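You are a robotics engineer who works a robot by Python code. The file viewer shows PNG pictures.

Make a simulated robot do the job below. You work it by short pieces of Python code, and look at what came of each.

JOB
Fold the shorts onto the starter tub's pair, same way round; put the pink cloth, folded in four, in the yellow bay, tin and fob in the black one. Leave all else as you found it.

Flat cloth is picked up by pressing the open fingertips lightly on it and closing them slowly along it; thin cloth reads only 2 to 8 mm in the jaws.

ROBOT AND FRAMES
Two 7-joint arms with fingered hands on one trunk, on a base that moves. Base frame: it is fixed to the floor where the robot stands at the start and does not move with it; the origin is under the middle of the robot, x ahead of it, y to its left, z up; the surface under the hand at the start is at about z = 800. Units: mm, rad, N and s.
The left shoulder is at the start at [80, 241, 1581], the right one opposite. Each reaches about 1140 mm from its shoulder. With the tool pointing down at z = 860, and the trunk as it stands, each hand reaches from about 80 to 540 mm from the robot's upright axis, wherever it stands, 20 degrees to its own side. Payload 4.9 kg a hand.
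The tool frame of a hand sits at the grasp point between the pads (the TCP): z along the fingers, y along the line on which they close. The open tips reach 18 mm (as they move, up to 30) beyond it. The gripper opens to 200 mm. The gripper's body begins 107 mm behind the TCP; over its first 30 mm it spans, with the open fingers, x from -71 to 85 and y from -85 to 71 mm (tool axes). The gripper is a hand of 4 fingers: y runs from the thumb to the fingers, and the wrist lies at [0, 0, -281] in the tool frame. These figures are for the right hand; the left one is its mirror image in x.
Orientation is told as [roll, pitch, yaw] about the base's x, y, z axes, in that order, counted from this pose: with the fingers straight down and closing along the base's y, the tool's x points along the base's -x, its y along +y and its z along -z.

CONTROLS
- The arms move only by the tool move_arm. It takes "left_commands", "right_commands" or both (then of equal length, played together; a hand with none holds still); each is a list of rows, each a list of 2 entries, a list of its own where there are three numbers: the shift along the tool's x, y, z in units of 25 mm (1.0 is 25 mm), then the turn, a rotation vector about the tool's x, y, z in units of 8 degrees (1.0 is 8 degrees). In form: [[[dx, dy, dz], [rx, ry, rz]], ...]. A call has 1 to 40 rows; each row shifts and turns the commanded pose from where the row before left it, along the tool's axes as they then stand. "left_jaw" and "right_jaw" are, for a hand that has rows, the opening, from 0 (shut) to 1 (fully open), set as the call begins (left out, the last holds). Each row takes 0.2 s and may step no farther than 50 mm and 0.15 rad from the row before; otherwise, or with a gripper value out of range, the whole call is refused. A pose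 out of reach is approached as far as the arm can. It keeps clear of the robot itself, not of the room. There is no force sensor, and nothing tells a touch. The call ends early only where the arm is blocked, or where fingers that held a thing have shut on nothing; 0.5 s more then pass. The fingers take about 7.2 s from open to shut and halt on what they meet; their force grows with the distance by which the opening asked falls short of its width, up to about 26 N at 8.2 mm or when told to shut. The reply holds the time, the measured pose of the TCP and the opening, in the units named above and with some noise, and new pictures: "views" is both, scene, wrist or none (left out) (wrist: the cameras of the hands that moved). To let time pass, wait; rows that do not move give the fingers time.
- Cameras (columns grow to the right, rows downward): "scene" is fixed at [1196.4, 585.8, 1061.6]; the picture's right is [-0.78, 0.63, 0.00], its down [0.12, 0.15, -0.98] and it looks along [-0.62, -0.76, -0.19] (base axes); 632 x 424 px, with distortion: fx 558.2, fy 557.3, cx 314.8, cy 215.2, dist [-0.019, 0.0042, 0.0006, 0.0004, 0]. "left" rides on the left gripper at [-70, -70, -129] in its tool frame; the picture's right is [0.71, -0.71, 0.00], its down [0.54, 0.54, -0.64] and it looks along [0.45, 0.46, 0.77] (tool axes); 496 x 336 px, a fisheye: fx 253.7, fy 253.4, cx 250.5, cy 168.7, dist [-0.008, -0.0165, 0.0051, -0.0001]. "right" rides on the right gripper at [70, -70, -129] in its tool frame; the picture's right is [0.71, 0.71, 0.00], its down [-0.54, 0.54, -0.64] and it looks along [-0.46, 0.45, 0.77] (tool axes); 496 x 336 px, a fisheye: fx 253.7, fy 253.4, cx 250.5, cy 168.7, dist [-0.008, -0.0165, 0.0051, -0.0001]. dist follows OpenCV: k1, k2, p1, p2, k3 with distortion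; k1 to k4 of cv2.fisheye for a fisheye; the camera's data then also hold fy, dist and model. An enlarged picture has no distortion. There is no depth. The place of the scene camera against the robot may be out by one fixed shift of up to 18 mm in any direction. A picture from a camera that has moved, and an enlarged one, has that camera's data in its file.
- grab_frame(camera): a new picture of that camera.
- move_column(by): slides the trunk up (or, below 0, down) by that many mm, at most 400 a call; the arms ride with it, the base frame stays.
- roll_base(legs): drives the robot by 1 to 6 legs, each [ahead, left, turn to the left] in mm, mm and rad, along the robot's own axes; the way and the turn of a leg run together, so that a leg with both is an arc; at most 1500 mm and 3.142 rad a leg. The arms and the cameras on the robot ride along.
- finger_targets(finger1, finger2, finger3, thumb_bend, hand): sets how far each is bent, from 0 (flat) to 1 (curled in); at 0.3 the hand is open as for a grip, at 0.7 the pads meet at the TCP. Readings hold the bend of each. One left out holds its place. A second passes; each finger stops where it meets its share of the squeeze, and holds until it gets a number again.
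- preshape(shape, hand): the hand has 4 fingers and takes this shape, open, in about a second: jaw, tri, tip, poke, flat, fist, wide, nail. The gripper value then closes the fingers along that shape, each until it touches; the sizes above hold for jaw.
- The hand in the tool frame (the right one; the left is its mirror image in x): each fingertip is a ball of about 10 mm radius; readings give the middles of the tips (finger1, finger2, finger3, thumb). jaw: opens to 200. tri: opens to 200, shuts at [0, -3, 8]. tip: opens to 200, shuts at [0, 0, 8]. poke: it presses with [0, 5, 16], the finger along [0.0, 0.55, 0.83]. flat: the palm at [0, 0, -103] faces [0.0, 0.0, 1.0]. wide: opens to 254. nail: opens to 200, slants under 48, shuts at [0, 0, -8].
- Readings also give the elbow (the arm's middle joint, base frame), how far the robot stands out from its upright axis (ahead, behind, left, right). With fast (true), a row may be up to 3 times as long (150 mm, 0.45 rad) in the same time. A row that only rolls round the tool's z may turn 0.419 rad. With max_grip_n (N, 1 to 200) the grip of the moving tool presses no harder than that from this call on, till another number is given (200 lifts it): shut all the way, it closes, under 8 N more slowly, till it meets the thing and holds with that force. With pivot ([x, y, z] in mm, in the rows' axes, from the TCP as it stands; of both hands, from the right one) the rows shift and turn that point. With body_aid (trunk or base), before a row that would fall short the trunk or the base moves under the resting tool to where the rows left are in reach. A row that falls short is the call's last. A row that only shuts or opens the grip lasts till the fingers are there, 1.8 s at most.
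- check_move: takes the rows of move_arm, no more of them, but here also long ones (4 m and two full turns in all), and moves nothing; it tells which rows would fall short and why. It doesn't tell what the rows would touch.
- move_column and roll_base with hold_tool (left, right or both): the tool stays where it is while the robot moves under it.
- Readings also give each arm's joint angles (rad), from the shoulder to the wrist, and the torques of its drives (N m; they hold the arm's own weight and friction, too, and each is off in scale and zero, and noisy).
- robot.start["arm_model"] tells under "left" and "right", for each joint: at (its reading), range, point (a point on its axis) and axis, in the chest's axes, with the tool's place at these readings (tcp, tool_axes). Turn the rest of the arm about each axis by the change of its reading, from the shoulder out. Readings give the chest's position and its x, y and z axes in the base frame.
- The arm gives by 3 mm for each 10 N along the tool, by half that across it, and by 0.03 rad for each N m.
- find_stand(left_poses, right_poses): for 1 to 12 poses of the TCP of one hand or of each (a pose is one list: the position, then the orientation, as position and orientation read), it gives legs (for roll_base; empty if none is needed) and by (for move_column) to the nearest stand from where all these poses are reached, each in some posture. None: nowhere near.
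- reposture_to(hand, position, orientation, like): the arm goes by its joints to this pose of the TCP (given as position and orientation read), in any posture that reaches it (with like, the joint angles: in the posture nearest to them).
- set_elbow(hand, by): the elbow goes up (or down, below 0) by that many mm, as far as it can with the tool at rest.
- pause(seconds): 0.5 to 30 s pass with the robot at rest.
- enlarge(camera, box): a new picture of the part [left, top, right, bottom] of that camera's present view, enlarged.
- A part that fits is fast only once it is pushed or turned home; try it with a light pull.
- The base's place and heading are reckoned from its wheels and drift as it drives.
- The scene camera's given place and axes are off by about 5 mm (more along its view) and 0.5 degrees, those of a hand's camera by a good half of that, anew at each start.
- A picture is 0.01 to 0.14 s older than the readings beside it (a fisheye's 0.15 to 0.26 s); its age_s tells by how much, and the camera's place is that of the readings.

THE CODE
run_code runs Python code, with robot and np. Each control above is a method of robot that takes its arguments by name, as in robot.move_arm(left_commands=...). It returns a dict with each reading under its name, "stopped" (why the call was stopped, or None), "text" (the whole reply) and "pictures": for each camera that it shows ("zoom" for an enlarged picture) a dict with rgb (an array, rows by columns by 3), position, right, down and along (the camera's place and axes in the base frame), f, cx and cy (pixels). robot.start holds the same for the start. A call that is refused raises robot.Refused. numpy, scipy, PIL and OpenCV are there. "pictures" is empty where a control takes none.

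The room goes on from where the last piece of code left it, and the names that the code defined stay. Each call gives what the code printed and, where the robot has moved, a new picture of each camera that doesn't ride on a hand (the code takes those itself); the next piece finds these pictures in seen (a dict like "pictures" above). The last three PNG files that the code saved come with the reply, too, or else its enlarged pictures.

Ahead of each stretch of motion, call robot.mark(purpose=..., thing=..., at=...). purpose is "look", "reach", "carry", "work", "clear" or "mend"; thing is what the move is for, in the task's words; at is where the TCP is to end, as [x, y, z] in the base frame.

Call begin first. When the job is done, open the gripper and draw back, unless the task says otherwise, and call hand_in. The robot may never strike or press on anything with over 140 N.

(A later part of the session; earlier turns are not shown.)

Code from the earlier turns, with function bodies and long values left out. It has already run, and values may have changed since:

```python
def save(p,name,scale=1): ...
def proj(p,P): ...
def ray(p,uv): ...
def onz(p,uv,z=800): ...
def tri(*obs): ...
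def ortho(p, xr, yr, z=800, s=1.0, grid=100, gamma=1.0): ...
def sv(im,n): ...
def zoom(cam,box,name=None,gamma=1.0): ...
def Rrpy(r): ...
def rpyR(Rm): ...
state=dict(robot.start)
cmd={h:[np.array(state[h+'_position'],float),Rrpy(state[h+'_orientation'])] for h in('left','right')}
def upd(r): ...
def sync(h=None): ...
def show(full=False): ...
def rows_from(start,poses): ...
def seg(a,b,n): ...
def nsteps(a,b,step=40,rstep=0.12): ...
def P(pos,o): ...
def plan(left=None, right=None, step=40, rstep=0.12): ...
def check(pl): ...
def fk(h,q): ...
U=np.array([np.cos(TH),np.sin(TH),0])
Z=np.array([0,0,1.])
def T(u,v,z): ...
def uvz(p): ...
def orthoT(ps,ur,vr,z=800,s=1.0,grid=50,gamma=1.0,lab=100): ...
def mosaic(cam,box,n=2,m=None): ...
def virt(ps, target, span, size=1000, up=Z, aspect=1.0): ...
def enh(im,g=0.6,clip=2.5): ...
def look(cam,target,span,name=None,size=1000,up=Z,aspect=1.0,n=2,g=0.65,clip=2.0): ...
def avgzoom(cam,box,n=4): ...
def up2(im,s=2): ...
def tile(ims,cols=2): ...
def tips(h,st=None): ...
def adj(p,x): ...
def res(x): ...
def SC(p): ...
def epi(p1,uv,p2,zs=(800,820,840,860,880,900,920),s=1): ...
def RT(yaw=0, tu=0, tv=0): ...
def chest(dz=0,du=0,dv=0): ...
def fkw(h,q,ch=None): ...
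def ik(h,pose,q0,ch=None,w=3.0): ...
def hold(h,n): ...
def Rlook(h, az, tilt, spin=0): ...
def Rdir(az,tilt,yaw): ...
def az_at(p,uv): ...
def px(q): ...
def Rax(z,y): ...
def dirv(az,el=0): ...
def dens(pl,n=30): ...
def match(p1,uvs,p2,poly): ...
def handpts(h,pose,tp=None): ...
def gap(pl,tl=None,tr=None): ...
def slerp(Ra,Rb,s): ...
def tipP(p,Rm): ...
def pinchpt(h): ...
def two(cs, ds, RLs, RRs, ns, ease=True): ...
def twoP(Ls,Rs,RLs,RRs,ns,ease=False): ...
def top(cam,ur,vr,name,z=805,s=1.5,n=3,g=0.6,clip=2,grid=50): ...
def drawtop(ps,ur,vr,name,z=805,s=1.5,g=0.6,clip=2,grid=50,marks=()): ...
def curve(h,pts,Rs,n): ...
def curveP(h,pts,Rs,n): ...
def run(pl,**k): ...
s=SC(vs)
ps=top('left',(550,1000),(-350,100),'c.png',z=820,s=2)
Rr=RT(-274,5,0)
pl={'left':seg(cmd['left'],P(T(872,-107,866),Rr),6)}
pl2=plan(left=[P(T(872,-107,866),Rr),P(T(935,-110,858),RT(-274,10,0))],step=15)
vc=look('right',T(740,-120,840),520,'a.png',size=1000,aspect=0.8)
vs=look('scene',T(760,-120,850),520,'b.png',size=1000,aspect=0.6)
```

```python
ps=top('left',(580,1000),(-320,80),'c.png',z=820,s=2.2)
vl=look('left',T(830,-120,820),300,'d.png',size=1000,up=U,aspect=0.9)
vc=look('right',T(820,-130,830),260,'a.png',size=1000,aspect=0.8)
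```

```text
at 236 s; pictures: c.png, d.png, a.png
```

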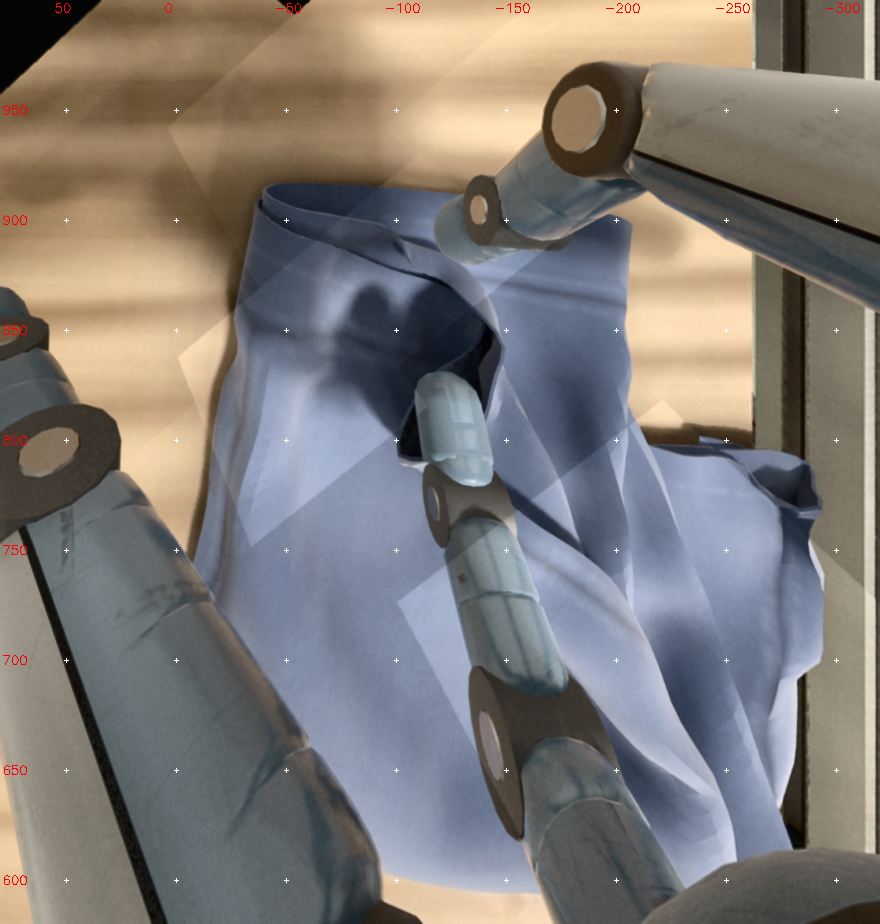

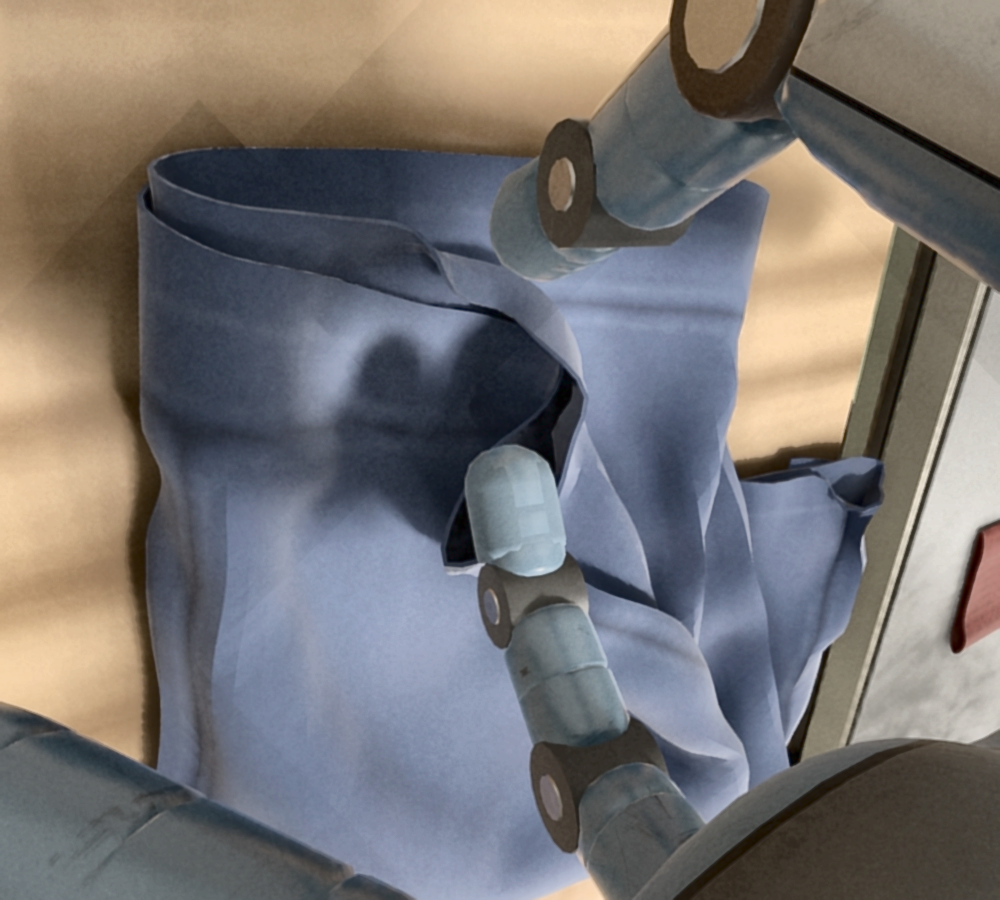

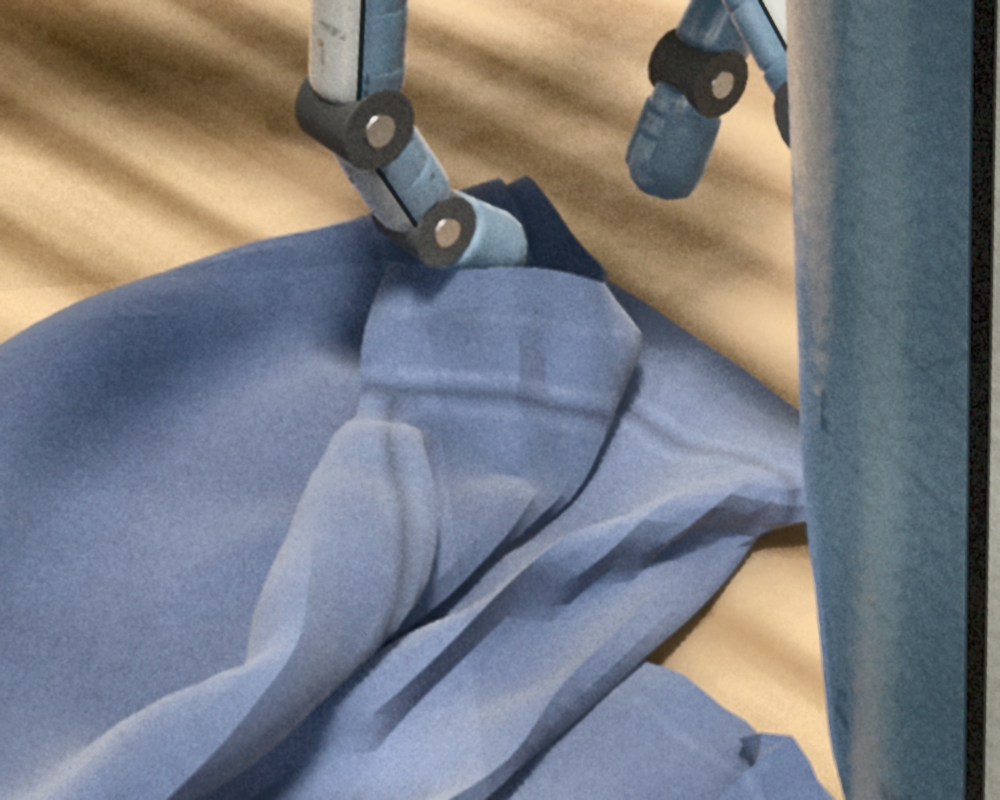

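```python
print(tri((vl,(447,566)),(vc,(390,266))))
def t2(a,b):
    x=tri(a,b); p=x[0] if isinstance(x,tuple) else x
    return np.round(uvz(p)), (x[1] if isinstance(x,tuple) else None)
print(t2((vl,(447,566)),(vc,(390,266))))
print(t2((vl,(447,566)),(vc,(380,290))))
print(t2((vl,(582,385)),(vc,(605,283))))
print(t2((vl,(560,330)),(vc,(640,335))))
print(t2((vl,(152,165)),(vc,(528,178))))
print([np.round(uvz(p)) for p in tips('left')])
print(np.round(uvz(vl['position'])))
```

```text
(array([ 758.9, -317.5,  853.4]), array([1.1, 1.1]))
(array([818., -90., 853.]), array([1.1, 1.1]))
(array([813., -92., 848.]), array([1.4, 1.4]))
(array([ 860., -129.,  849.]), array([1.5, 1.5]))
(array([ 869., -132.,  831.]), array([0.6, 0.6]))
(array([914., -39., 825.]), array([1.8, 1.8]))
[array([881.,  38., 881.]), array([ 843., -106.,  857.]), array([ 861., -253.,  879.]), array([ 903., -109.,  862.])]
[ 935.  -42. 1002.]
at 236 s; pictures: none, as the robot has not moved
```

```python
def PF(p,Rm,off): return P(T(*p)-Rm@np.array(off),Rm)
off=(0.2,30.2,7.8)
wp=[PF((856,-104,842),RT(-274,11,0),off),PF((874,-135,836),RT(-274,16,0),off),PF((890,-190,834),RT(-274,20,0),off)]
pl=plan(left=wp,step=14)
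print(len(pl['left']),check(pl))
print([np.round(uvz(p[0])) for p in wp])
if check(pl).startswith('every'):
    robot.mark(purpose='work',thing='shorts',at=list(wp[-1][0]))
    r=run(pl); show()
    ps=top('left',(580,1000),(-320,80),'c.png',z=820,s=2.2)
    vc=look('right',T(760,-120,830),480,'a.png',size=1000,aspect=0.8)
```

```text
10 every row is in reach
left fingertips at the last pose, as now bent (base frame): [[870.0, -305.0, 868.0], [800.0, -434.0, 835.0], [769.0, -579.0, 862.0], [853.0, -454.0, 856.0]]
[array([ 884., -106.,  855.]), array([ 901., -137.,  852.]), array([ 916., -192.,  852.])]
left [824.3, -443.5, 852.5] [-0.344, -0.024, 1.222] w 40.8 err [ 0.1 -0.9  0.9] q [-0.08, 1.426, -2.0, 0.726, 1.497, -0.951, -2.26] elb [513.0, -91.0, 1270.0]
right [358.4, -553.9, 1079.2] [0.169, -0.058, 0.058] w 49.1 err [ 0.1 -0.2 -0.8] q [1.358, 1.744, -1.646, 2.285, 1.766, -1.264, -1.04] elb [-15.0, -800.0, 1425.0]
t 238.2 base [-28.0, -101.1, -0.293] chest [-23.7, -108.8, 1351.2] stopped None
at 238 s; pictures: scene, c.png, a.png
```

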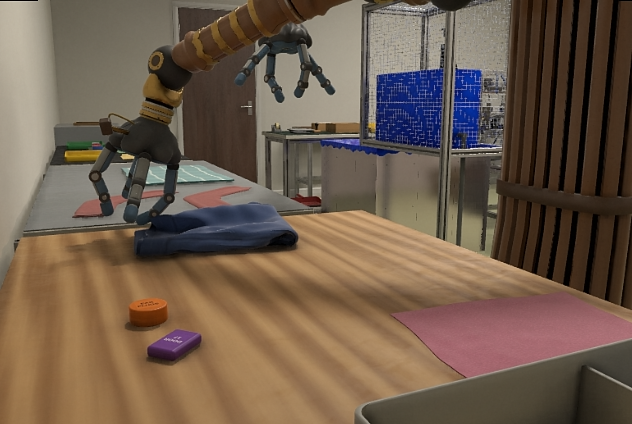

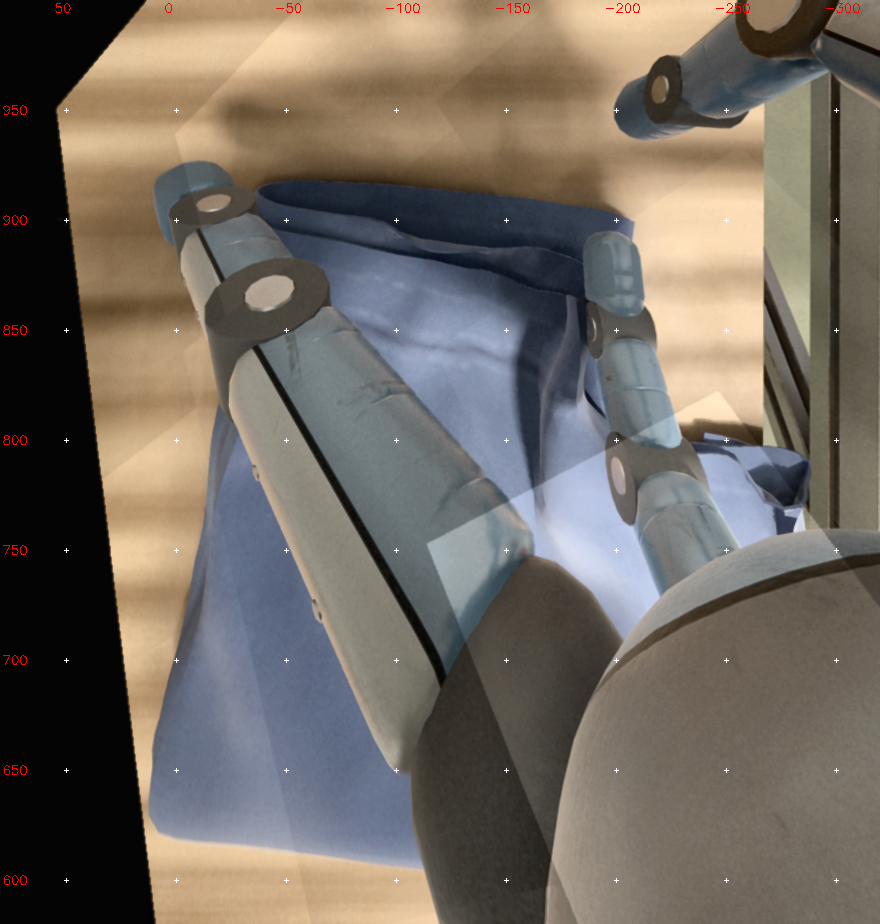

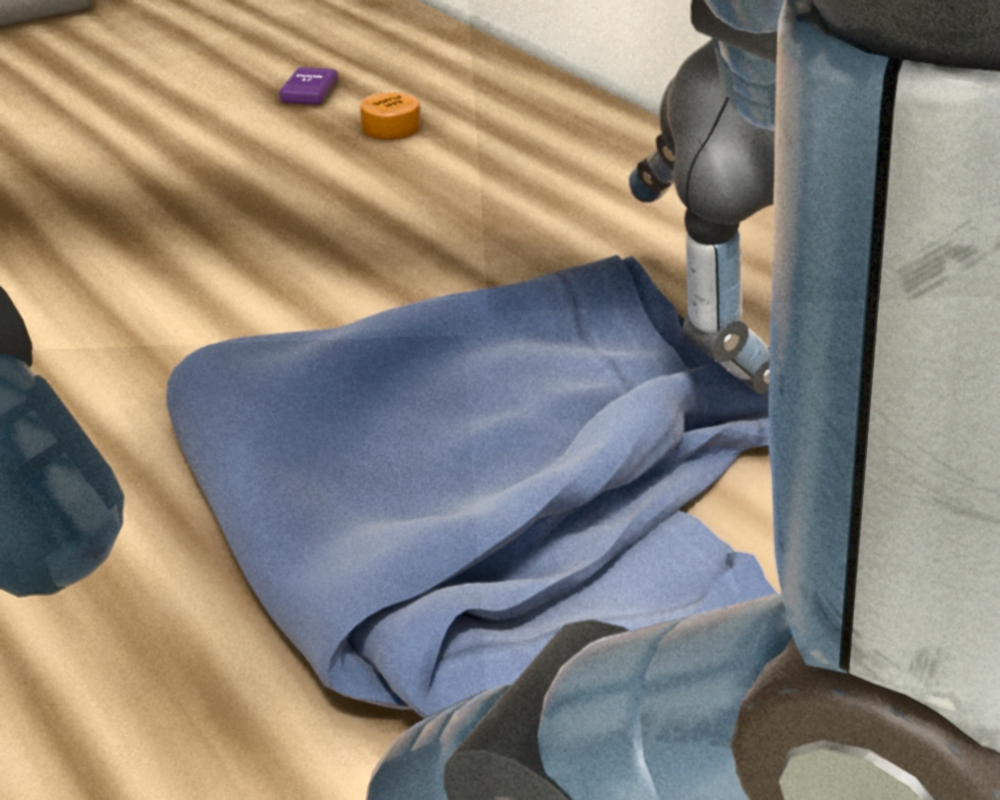

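```python
for d in (170,185,200,215):
    print(d,[ (dl,gap({'left':[P(T(630,-30,900),RT(-274+dl,0,0))],'right':[P(T(630-d*0.07,-30-d,900),RT(86+dl,0,0))]})[0]) for dl in (0,10,15,20,25,30,40)])
```

```text
170 [(0, -29), (10, -1), (15, -7), (20, -5), (25, 1), (30, 7), (40, 22)]
185 [(0, -15), (10, 4), (15, 7), (20, 8), (25, 12), (30, 19), (40, 34)]
200 [(0, -28), (10, 5), (15, 22), (20, 22), (25, 25), (30, 30), (40, 46)]
215 [(0, -15), (10, 9), (15, 26), (20, 36), (25, 38), (30, 42), (40, 59)]
at 238 s; pictures: none, as the robot has not moved
```

```python
L=curve('left',[(885,-165,925),(770,-60,990),(650,-15,985)],[RT(-272,14,0),RT(-262,4,0),RT(-252,0,0)],16)
Rr_=curve('right',[(520,-400,1065),(570,-330,1025),(620,-262,985)],[RT(48,0,7),RT(80,0,3),RT(108,0,0)],16)
pl={'left':L,'right':Rr_}
print(check(pl)); print(gap(pl))
```

```text
every row is in reach
left fingertips at the last pose, as now bent (base frame): [[615.0, -52.0, 998.0], [589.0, -199.0, 977.0], [623.0, -344.0, 999.0], [649.0, -197.0, 977.0]]
right fingertips at the last pose, as now bent (base frame): [[525.0, -572.0, 998.0], [487.0, -427.0, 977.0], [517.0, -280.0, 999.0], [555.0, -425.0, 977.0]]
[186, 183, 183, 184, 185, 176, 166, 156, 148, 142, 130, 114, 100, 88, 77, 69]
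at 238 s; pictures: scene
```

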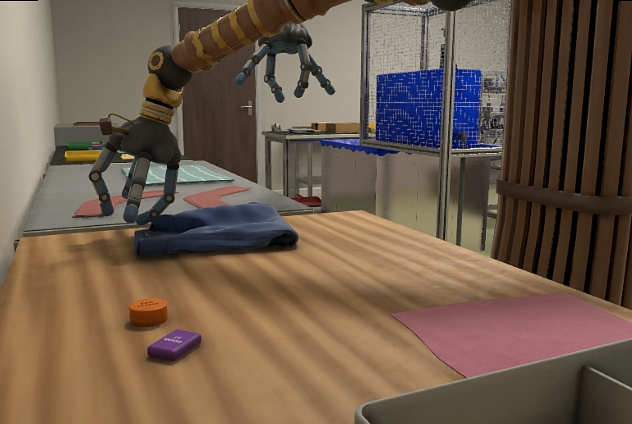

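```python
robot.mark(purpose='reach',thing='shorts',at=list(T(650,-15,985)))
r=run(pl,lj=0.45,rj=0.45); show()
psL=top('left',(540,960),(-360,80),'a.png',z=820,s=2.2)
psR=top('right',(540,960),(-360,80),'b.png',z=820,s=2.2)
vs=look('scene',T(760,-120,830),440,'c.png',size=1100,aspect=0.4)
```

```text
left [618.8, -197.5, 985.9] [-0.002, 0.0, 1.599] w 90.2 err [-0.5  0.4  0.9] q [0.56, 1.782, -1.939, 1.852, 1.677, -1.161, -1.59] elb [552.0, 183.0, 1429.0]
right [521.1, -425.0, 984.6] [0.004, 0.0, 1.602] w 90.2 err [ 0.3  1.4 -0.4] q [0.737, 1.634, -1.806, 1.963, 1.536, -1.33, -2.243] elb [244.0, -719.0, 1369.0]
t 241.9 base [-28.0, -101.1, -0.293] chest [-22.3, -106.0, 1350.2] stopped None
at 242 s; pictures: scene, a.png, b.png, c.png
```

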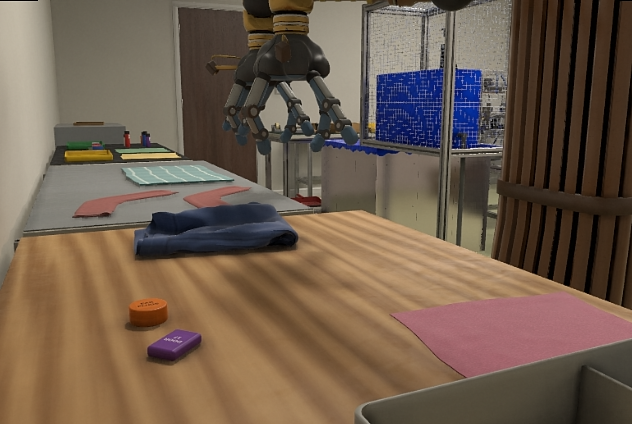

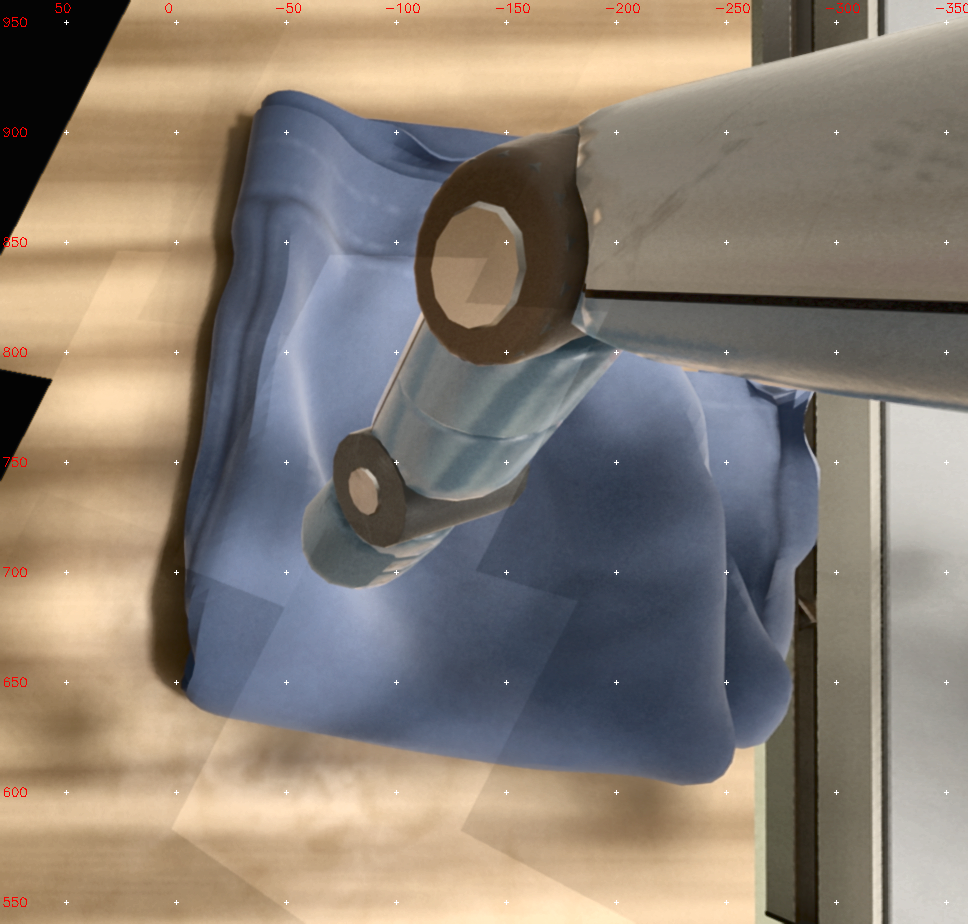

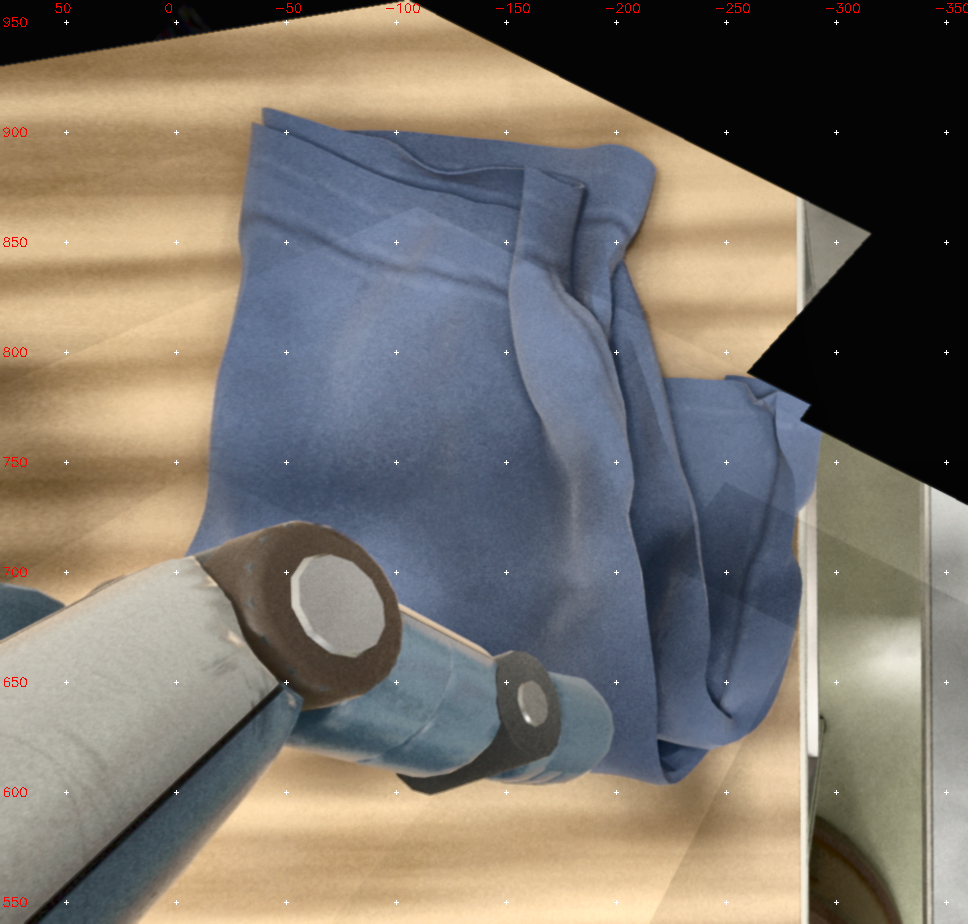

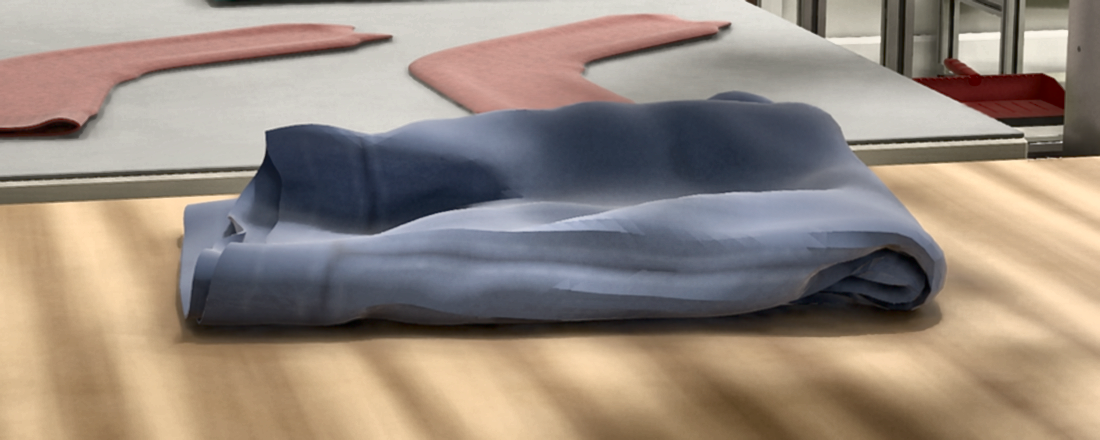

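```python
O=np.array([638.,-8]); nn=np.array([0.990,-0.139]); ss=np.array([-0.139,-0.990])
def SP(s,n,z): q=O+ss*s+nn*n; return (q[0],q[1],z)
def tipsfor(h,w):
    sg=1 if h=='right' else -1
    x,zz=(146,-13) if w>20 else (122,5)
    return np.array([[sg*x,0,zz],[0,w/2+10,8],[-sg*x,0,zz],[0,-w/2-10,8]],float)
def Rl(az,lean):  # thumb towards azimuth az, fingers lean that way by lean
    a=np.radians(az); return RT(az+90,lean*np.cos(a),lean*np.sin(a))
def gp(th,az,lean,w): Rm=Rl(az,lean); return PF(th,Rm,(0,-w/2-10,8))
for sL,sR in ((25,195),(22,200)):
  for azL,azR in ((-8,22),(0,22),(0,32),(7,22),(7,32),(12,27),(12,37),(-8,37),(-30,-30),(-38,-20),(-45,-8)):
    g_=[]
    for w in (80,40,21,4):
        g_.append(gap({'left':[gp(SP(sL,55,818),azL,5,w)],'right':[gp(SP(sR,60,818),azR,5,w)]},tipsfor('left',w),tipsfor('right',w))[0])
    print(sL,sR,azL,azR,g_)
print([k for k in state.keys()])
```

```text
25 195 -8 22 [9, 9, 9, 9]
25 195 0 22 [16, 2, -2, 20]
25 195 0 32 [15, 1, -4, 18]
25 195 7 22 [-1, -8, -8, 20]
25 195 7 32 [-2, -10, -9, 18]
25 195 12 27 [-11, -6, -1, 23]
25 195 12 37 [-11, -7, -1, 21]
25 195 -8 37 [29, 20, 12, 24]
25 195 -30 -30 [-10, -3, 0, 25]
25 195 -38 -20 [-2, -9, -8, 19]
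25 195 -45 -8 [28, 12, 5, 21]
22 200 -8 22 [11, 11, 11, 12]
22 200 0 22 [20, 8, 3, 23]
22 200 0 32 [19, 6, 1, 25]
22 200 7 22 [3, 0, 0, 27]
22 200 7 32 [3, -2, -1, 26]
22 200 12 27 [-3, 0, 3, 30]
22 200 12 37 [-4, 0, 2, 28]
22 200 -8 37 [33, 23, 16, 30]
22 200 -30 -30 [-3, 2, 6, 32]
22 200 -38 -20 [3, -1, 0, 27]
22 200 -45 -8 [31, 16, 10, 28]
['stopped', 'text', 't', 'left_position', 'left_orientation', 'left_grip_width', 'left_shape', 'left_bend', 'left_fingertips', 'left_joint angles', 'left_joint torques', 'left_elbow', 'right_position', 'right_orientation', 'right_grip_width', 'right_shape', 'right_bend', 'right_fingertips', 'right_joint angles', 'right_joint torques', 'right_elbow', 'trunk travel left (down, up)', 'robot x, y, heading', 'stands out', 'chest position', 'chest axes', 'pictures', 'arm_model', "left joints allow a turn about the tool's z of", "right joints allow a turn about the tool's z of", 'left hand out of reach, approached as far as the arm can']
at 242 s; pictures: none, as the robot has not moved
```

```python
azL,azR=-8,27
thL,thR=SP(24,57,819),SP(199,60,819)
GL,GR=gp(thL,azL,4.5,80),gp(thR,azR,4.5,80)
# keep yaw numbers within the arms' ranges (same rotation)
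up=lambda p,dz:(p[0]+Z*dz,p[1])
pl=plan(left=[up(GL,60),GL],right=[up(GR,60),GR],step=[28,15])
print(np.round(thL),np.round(thR),np.round(uvz(GL[0])),np.round(uvz(GR[0])))
print(check(pl)); print(gap(pl))
for h,G in(('left',GL),('right',GR)): print(h,[np.round(uvz(G[0]+G[1]@t)) for t in tipsfor(h,80)])
```

```text
[691. -40. 819.] [ 670. -213.  819.] [641. -33. 823.] [ 625. -236.  823.]
every row is in reach
left fingertips at the last pose, as now bent (base frame): [[665.0, -79.0, 836.0], [556.0, -190.0, 811.0], [544.0, -345.0, 837.0], [656.0, -236.0, 820.0]]
right fingertips at the last pose, as now bent (base frame): [[559.0, -546.0, 836.0], [481.0, -412.0, 811.0], [505.0, -259.0, 837.0], [587.0, -392.0, 819.0]]
[47, 34, 32, 20, 20, 20, 20, 20]
left [array([660., 112., 836.]), array([592., -26., 811.]), array([ 620., -177.,  836.]), array([691., -40., 819.])]
right [array([ 690., -367.,  836.]), array([ 581., -259.,  811.]), array([ 558., -107.,  836.]), array([ 670., -213.,  819.])]
at 242 s; pictures: scene
```

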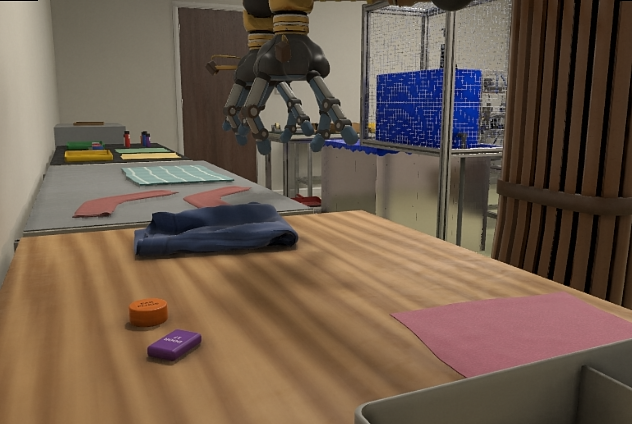

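```python
ps=top('left',(500,900),(-600,-200),'a.png',z=803,s=2)
ps=top('scene',(500,900),(-700,-200),'b.png',z=803,s=1.6,n=2)
```

```text
at 242 s; pictures: a.png, b.png
```

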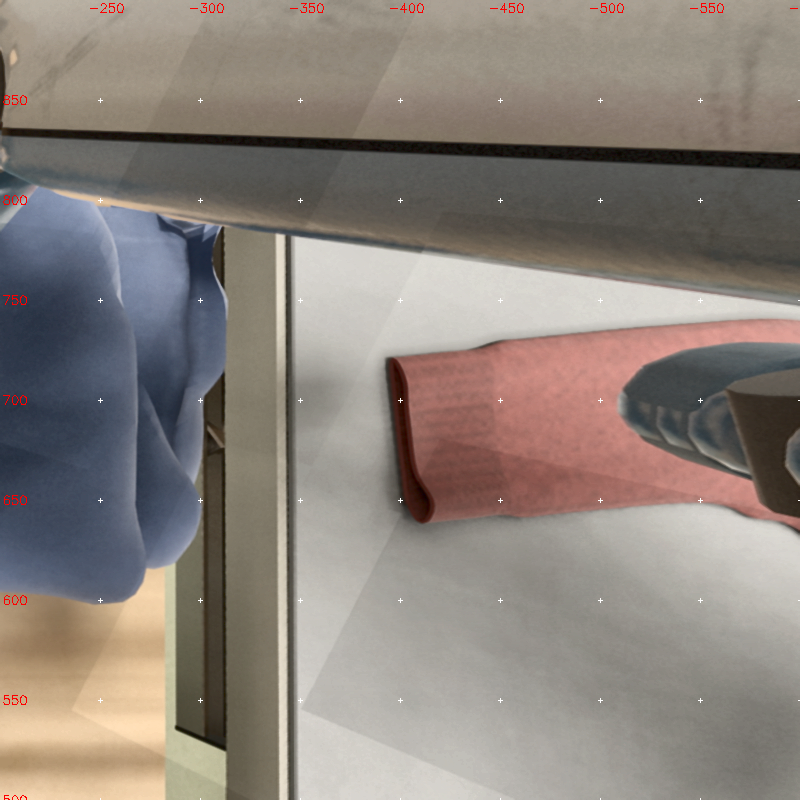

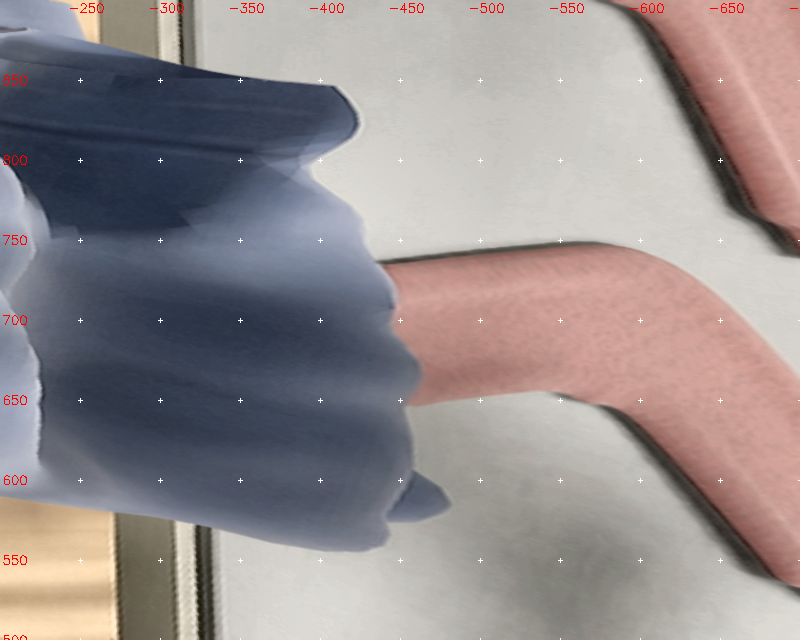

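```python
robot.mark(purpose='reach',thing='shorts',at=list(GL[0]))
r=run(pl,lj=0.4,rj=0.4); show(True)
vl=look('left',T(650,-60,820),260,'a.png',size=800,up=U)
vr=look('right',T(640,-200,820),260,'b.png',size=800,up=U)
vs=look('scene',T(720,-120,840),440,'c.png',size=1100,aspect=0.45)
```

```text
left [605.3, -212.2, 824.6] [-0.084, 0.003, 1.143] w 80.3 err [-0.5  0.1  1.5] q [0.475, 1.571, -2.138, 1.785, 1.335, -0.986, -1.873] elb [563.0, 151.0, 1329.0]
   tips [[-145.7, -0.4, -13.2], [0.3, 49.3, 7.6], [138.9, 0.0, -6.8], [0.7, -48.4, 7.8]] tq [0.62, 30.44, 9.83, -0.21, 0.23, 0.32, -0.04]
right [533.7, -401.4, 823.7] [-0.084, -0.005, 1.759] w 78.5 err [1.1 1.6 0.6] q [0.674, 1.424, -2.012, 1.852, 1.222, -1.133, -2.33] elb [259.0, -698.0, 1268.0]
   tips [[146.2, -0.3, -12.6], [0.4, 49.0, 7.6], [-144.9, 0.1, -11.5], [0.1, -49.5, 8.5]] tq [-0.07, 26.27, 10.21, 3.46, -0.16, 0.06, 0.13]
t 244.0 base [-28.0, -101.1, -0.293] chest [-22.9, -105.8, 1351.1] stopped None
at 244 s; pictures: scene, a.png, b.png, c.png
```

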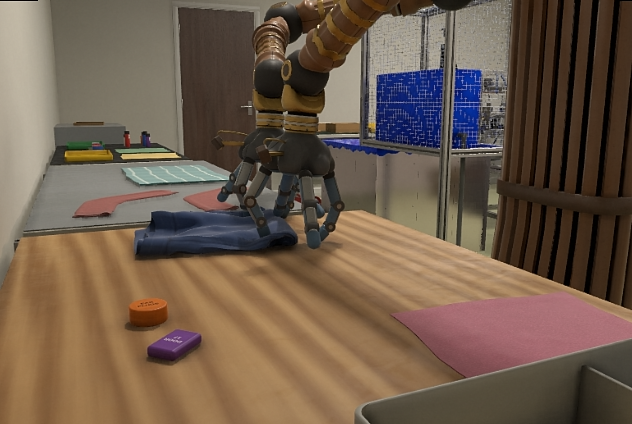

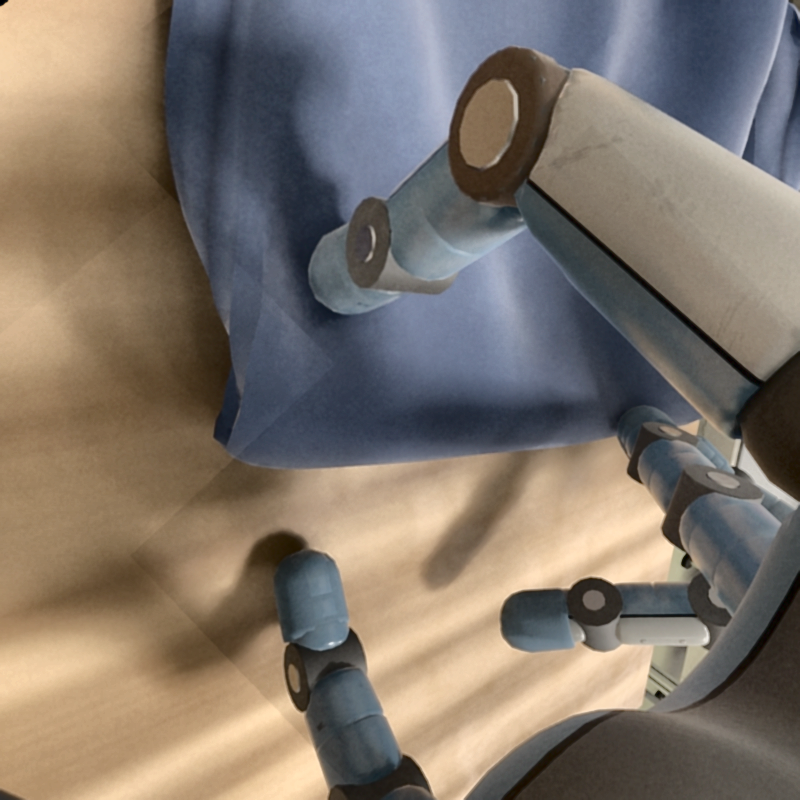

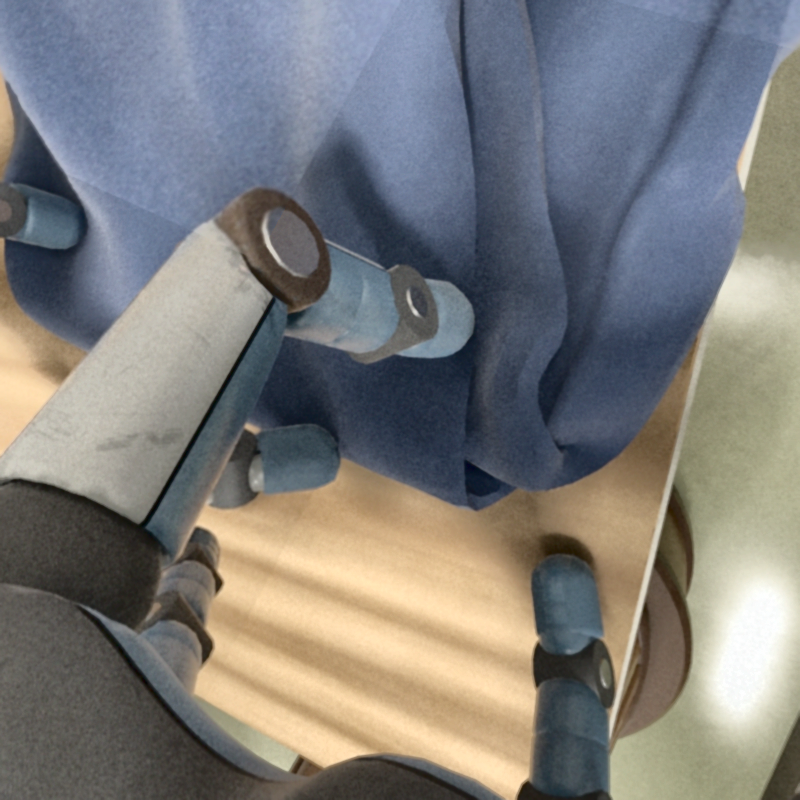

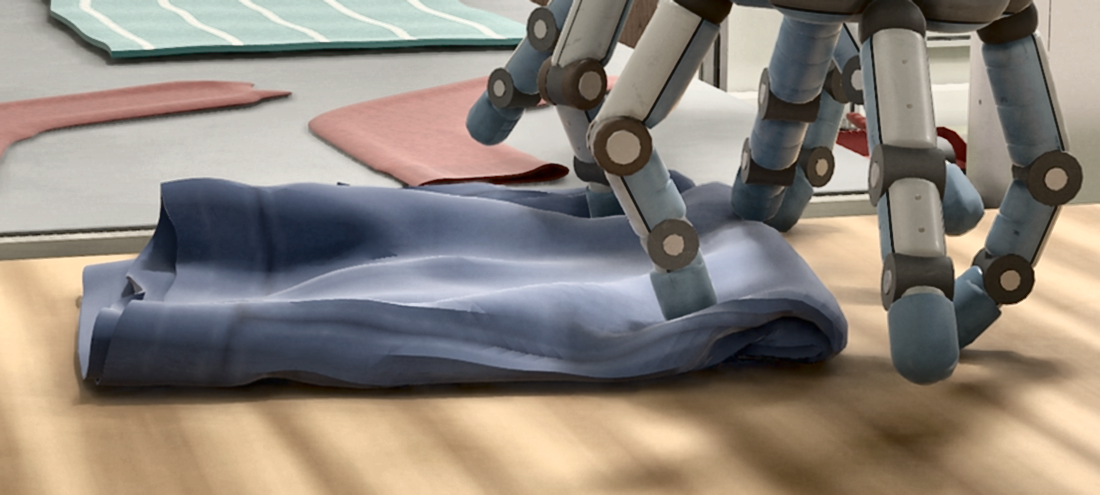

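```python
EL,ER=gp(thL,azL,4.5,6),gp(thR,azR,4.5,6)
pl={'left':seg(cmd['left'],EL,13)+[EL]*3,'right':seg(cmd['right'],ER,13)+[ER]*3}
robot.mark(purpose='reach',thing='shorts',at=list(EL[0]))
r=run(pl,lj=0,rj=0); show(True)
vl=look('left',T(680,-60,830),240,'a.png',size=800,up=U)
vr=look('right',T(660,-200,830),240,'b.png',size=800,up=U)
vs=look('scene',T(720,-120,840),440,'c.png',size=1100,aspect=0.45)
```

```text
left [638.0, -227.1, 828.0] [-0.082, 0.003, 1.145] w 9.6 err [-1.4  0.5  2. ] q [0.443, 1.564, -2.115, 1.681, 1.403, -0.991, -1.967] elb [564.0, 137.0, 1326.0]
   tips [[-128.4, 0.0, -0.3], [-1.0, 15.1, 8.3], [130.7, -0.2, -0.6], [0.2, -10.1, 5.6]] tq [0.42, 30.9, 10.34, -0.61, 0.02, 0.66, 0.13]
right [568.6, -394.6, 827.2] [-0.082, -0.005, 1.759] w 6.8 err [-0.3  1.7  1.2] q [0.614, 1.415, -1.976, 1.756, 1.271, -1.143, -2.382] elb [279.0, -680.0, 1265.9]
   tips [[122.3, 0.6, 2.7], [-0.1, 12.0, 8.5], [-124.3, -0.3, 3.4], [-0.8, -12.7, 7.4]] tq [-0.85, 28.21, 10.7, 2.51, -0.01, 0.1, 0.05]
t 247.7 base [-27.9, -101.1, -0.293] chest [-22.7, -105.8, 1350.8] stopped None
at 248 s; pictures: scene, a.png, b.png, c.png
```

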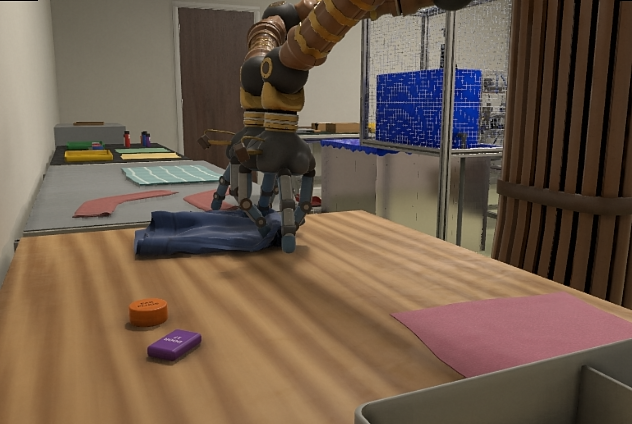

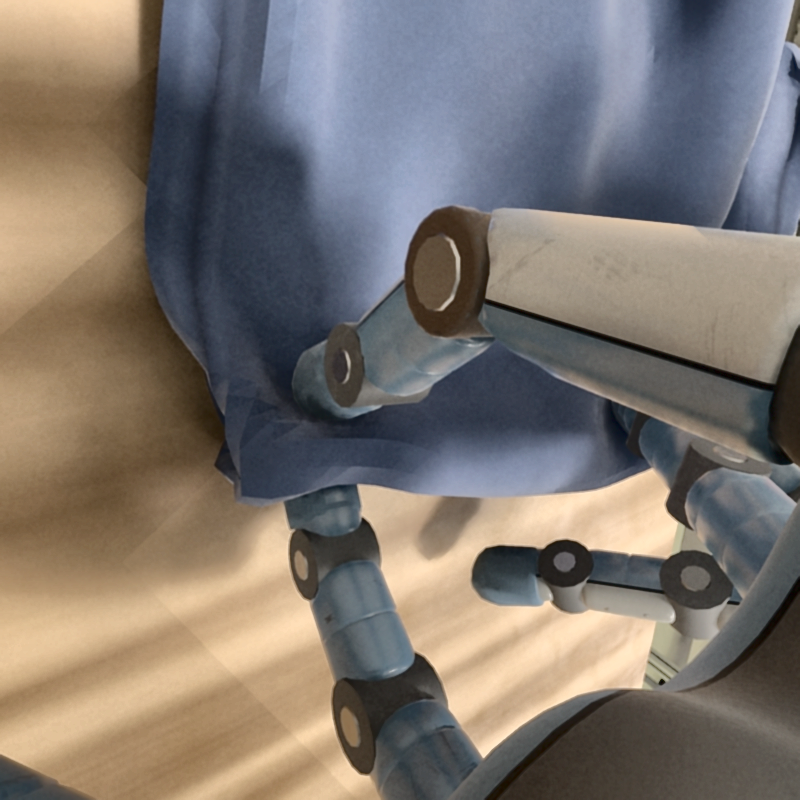

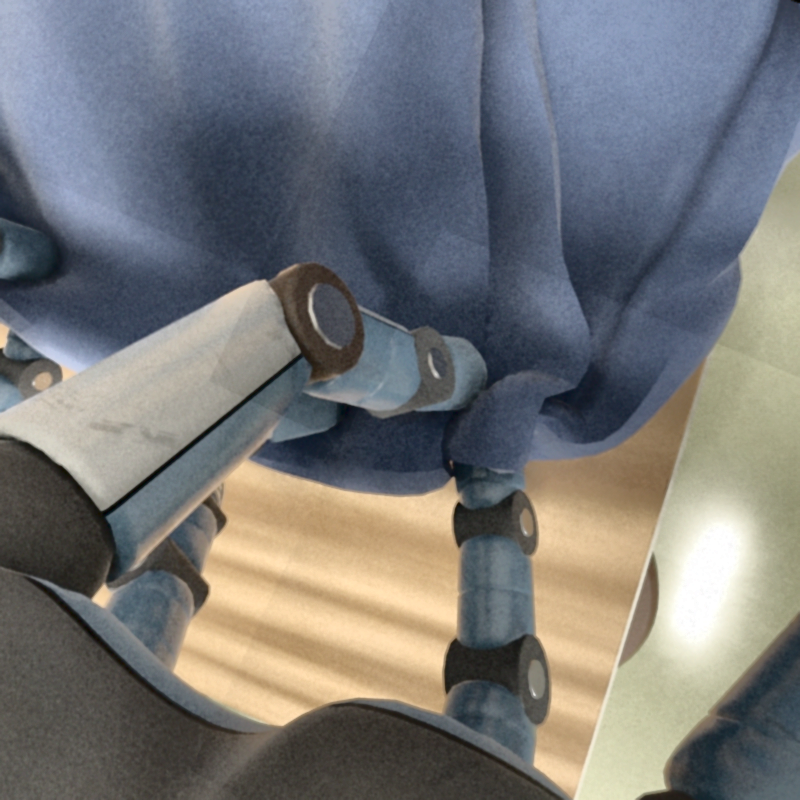

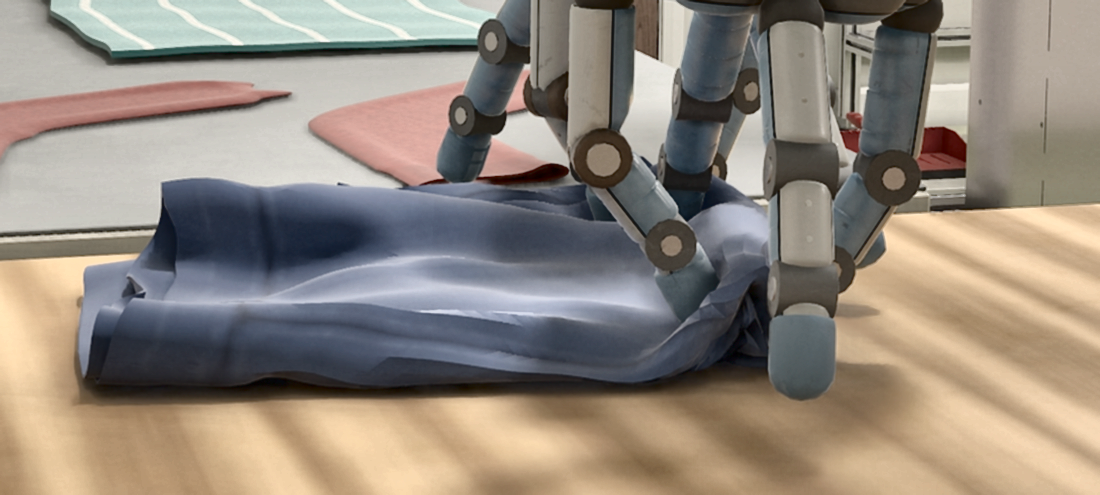

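```python
pL,pR=uvz(pinchpt('left')),uvz(pinchpt('right')); print(pL,pR,np.linalg.norm(pL-pR))
pl=twoP([(684,-40,850),(690,-38,945)],[(665,-216,850),(680,-217,945)],[Rl(-6,4),Rl(10,2)],[Rl(26,4),Rl(20,2)],[4,7])
for h in pl: pl[h]=[pl[h][0]]*0+pl[h]
print(check(pl)); print(gap(pl))
if check(pl).startswith('every'):
    robot.mark(purpose='carry',thing='shorts',at=list(pl['left'][-1][0]))
    r=run(pl); show(True)
    vl=look('left',T(700,-100,890),400,'a.png',size=800,up=Z)
    vr=look('right',T(700,-170,890),400,'b.png',size=800,up=Z)
    vs=look('scene',T(740,-120,890),440,'c.png',size=1000,aspect=0.6)
```

```text
[678.4 -37.9 816. ] [ 658.3 -219.2  816. ] 182.4108001188526
every row is in reach
left fingertips at the last pose, as now bent (base frame): [[664.0, -104.0, 955.0], [635.0, -228.0, 947.0], [635.0, -361.0, 957.0], [660.0, -232.0, 950.0]]
right fingertips at the last pose, as now bent (base frame): [[598.0, -522.0, 951.0], [579.0, -400.0, 946.0], [583.0, -276.0, 952.0], [603.0, -399.0, 948.0]]
[18, 17, 16, 14, 13, 12, 12, 12, 13, 15, 17]
left [650.4, -230.4, 955.9] [-0.038, 0.004, 1.461] w 9.6 err [-0.5  0.8  0.9] q [0.478, 1.723, -1.969, 1.726, 1.623, -1.145, -1.745] elb [561.0, 149.0, 1403.0]
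   tips [[-116.6, 0.4, 5.4], [-3.2, 14.2, 7.4], [116.1, 0.2, 6.7], [0.2, -10.1, 5.6]] tq [0.95, 33.13, 11.64, -2.39, 0.18, 0.18, 0.05]
right [590.0, -399.4, 954.2] [-0.033, -0.002, 1.637] w 6.8 err [-0.7  0.8 -0.8] q [0.606, 1.567, -1.819, 1.775, 1.487, -1.304, -2.316] elb [289.0, -682.0, 1340.0]
   tips [[114.3, 0.1, 5.9], [-0.1, 12.0, 8.5], [-124.3, -0.3, 3.4], [-0.8, -12.7, 7.4]] tq [-0.05, 30.56, 12.01, -0.35, -0.15, 0.01, -0.04]
t 251.1 base [-28.0, -101.1, -0.293] chest [-21.6, -106.1, 1351.0] stopped None
at 251 s; pictures: scene, a.png, b.png, c.png
```

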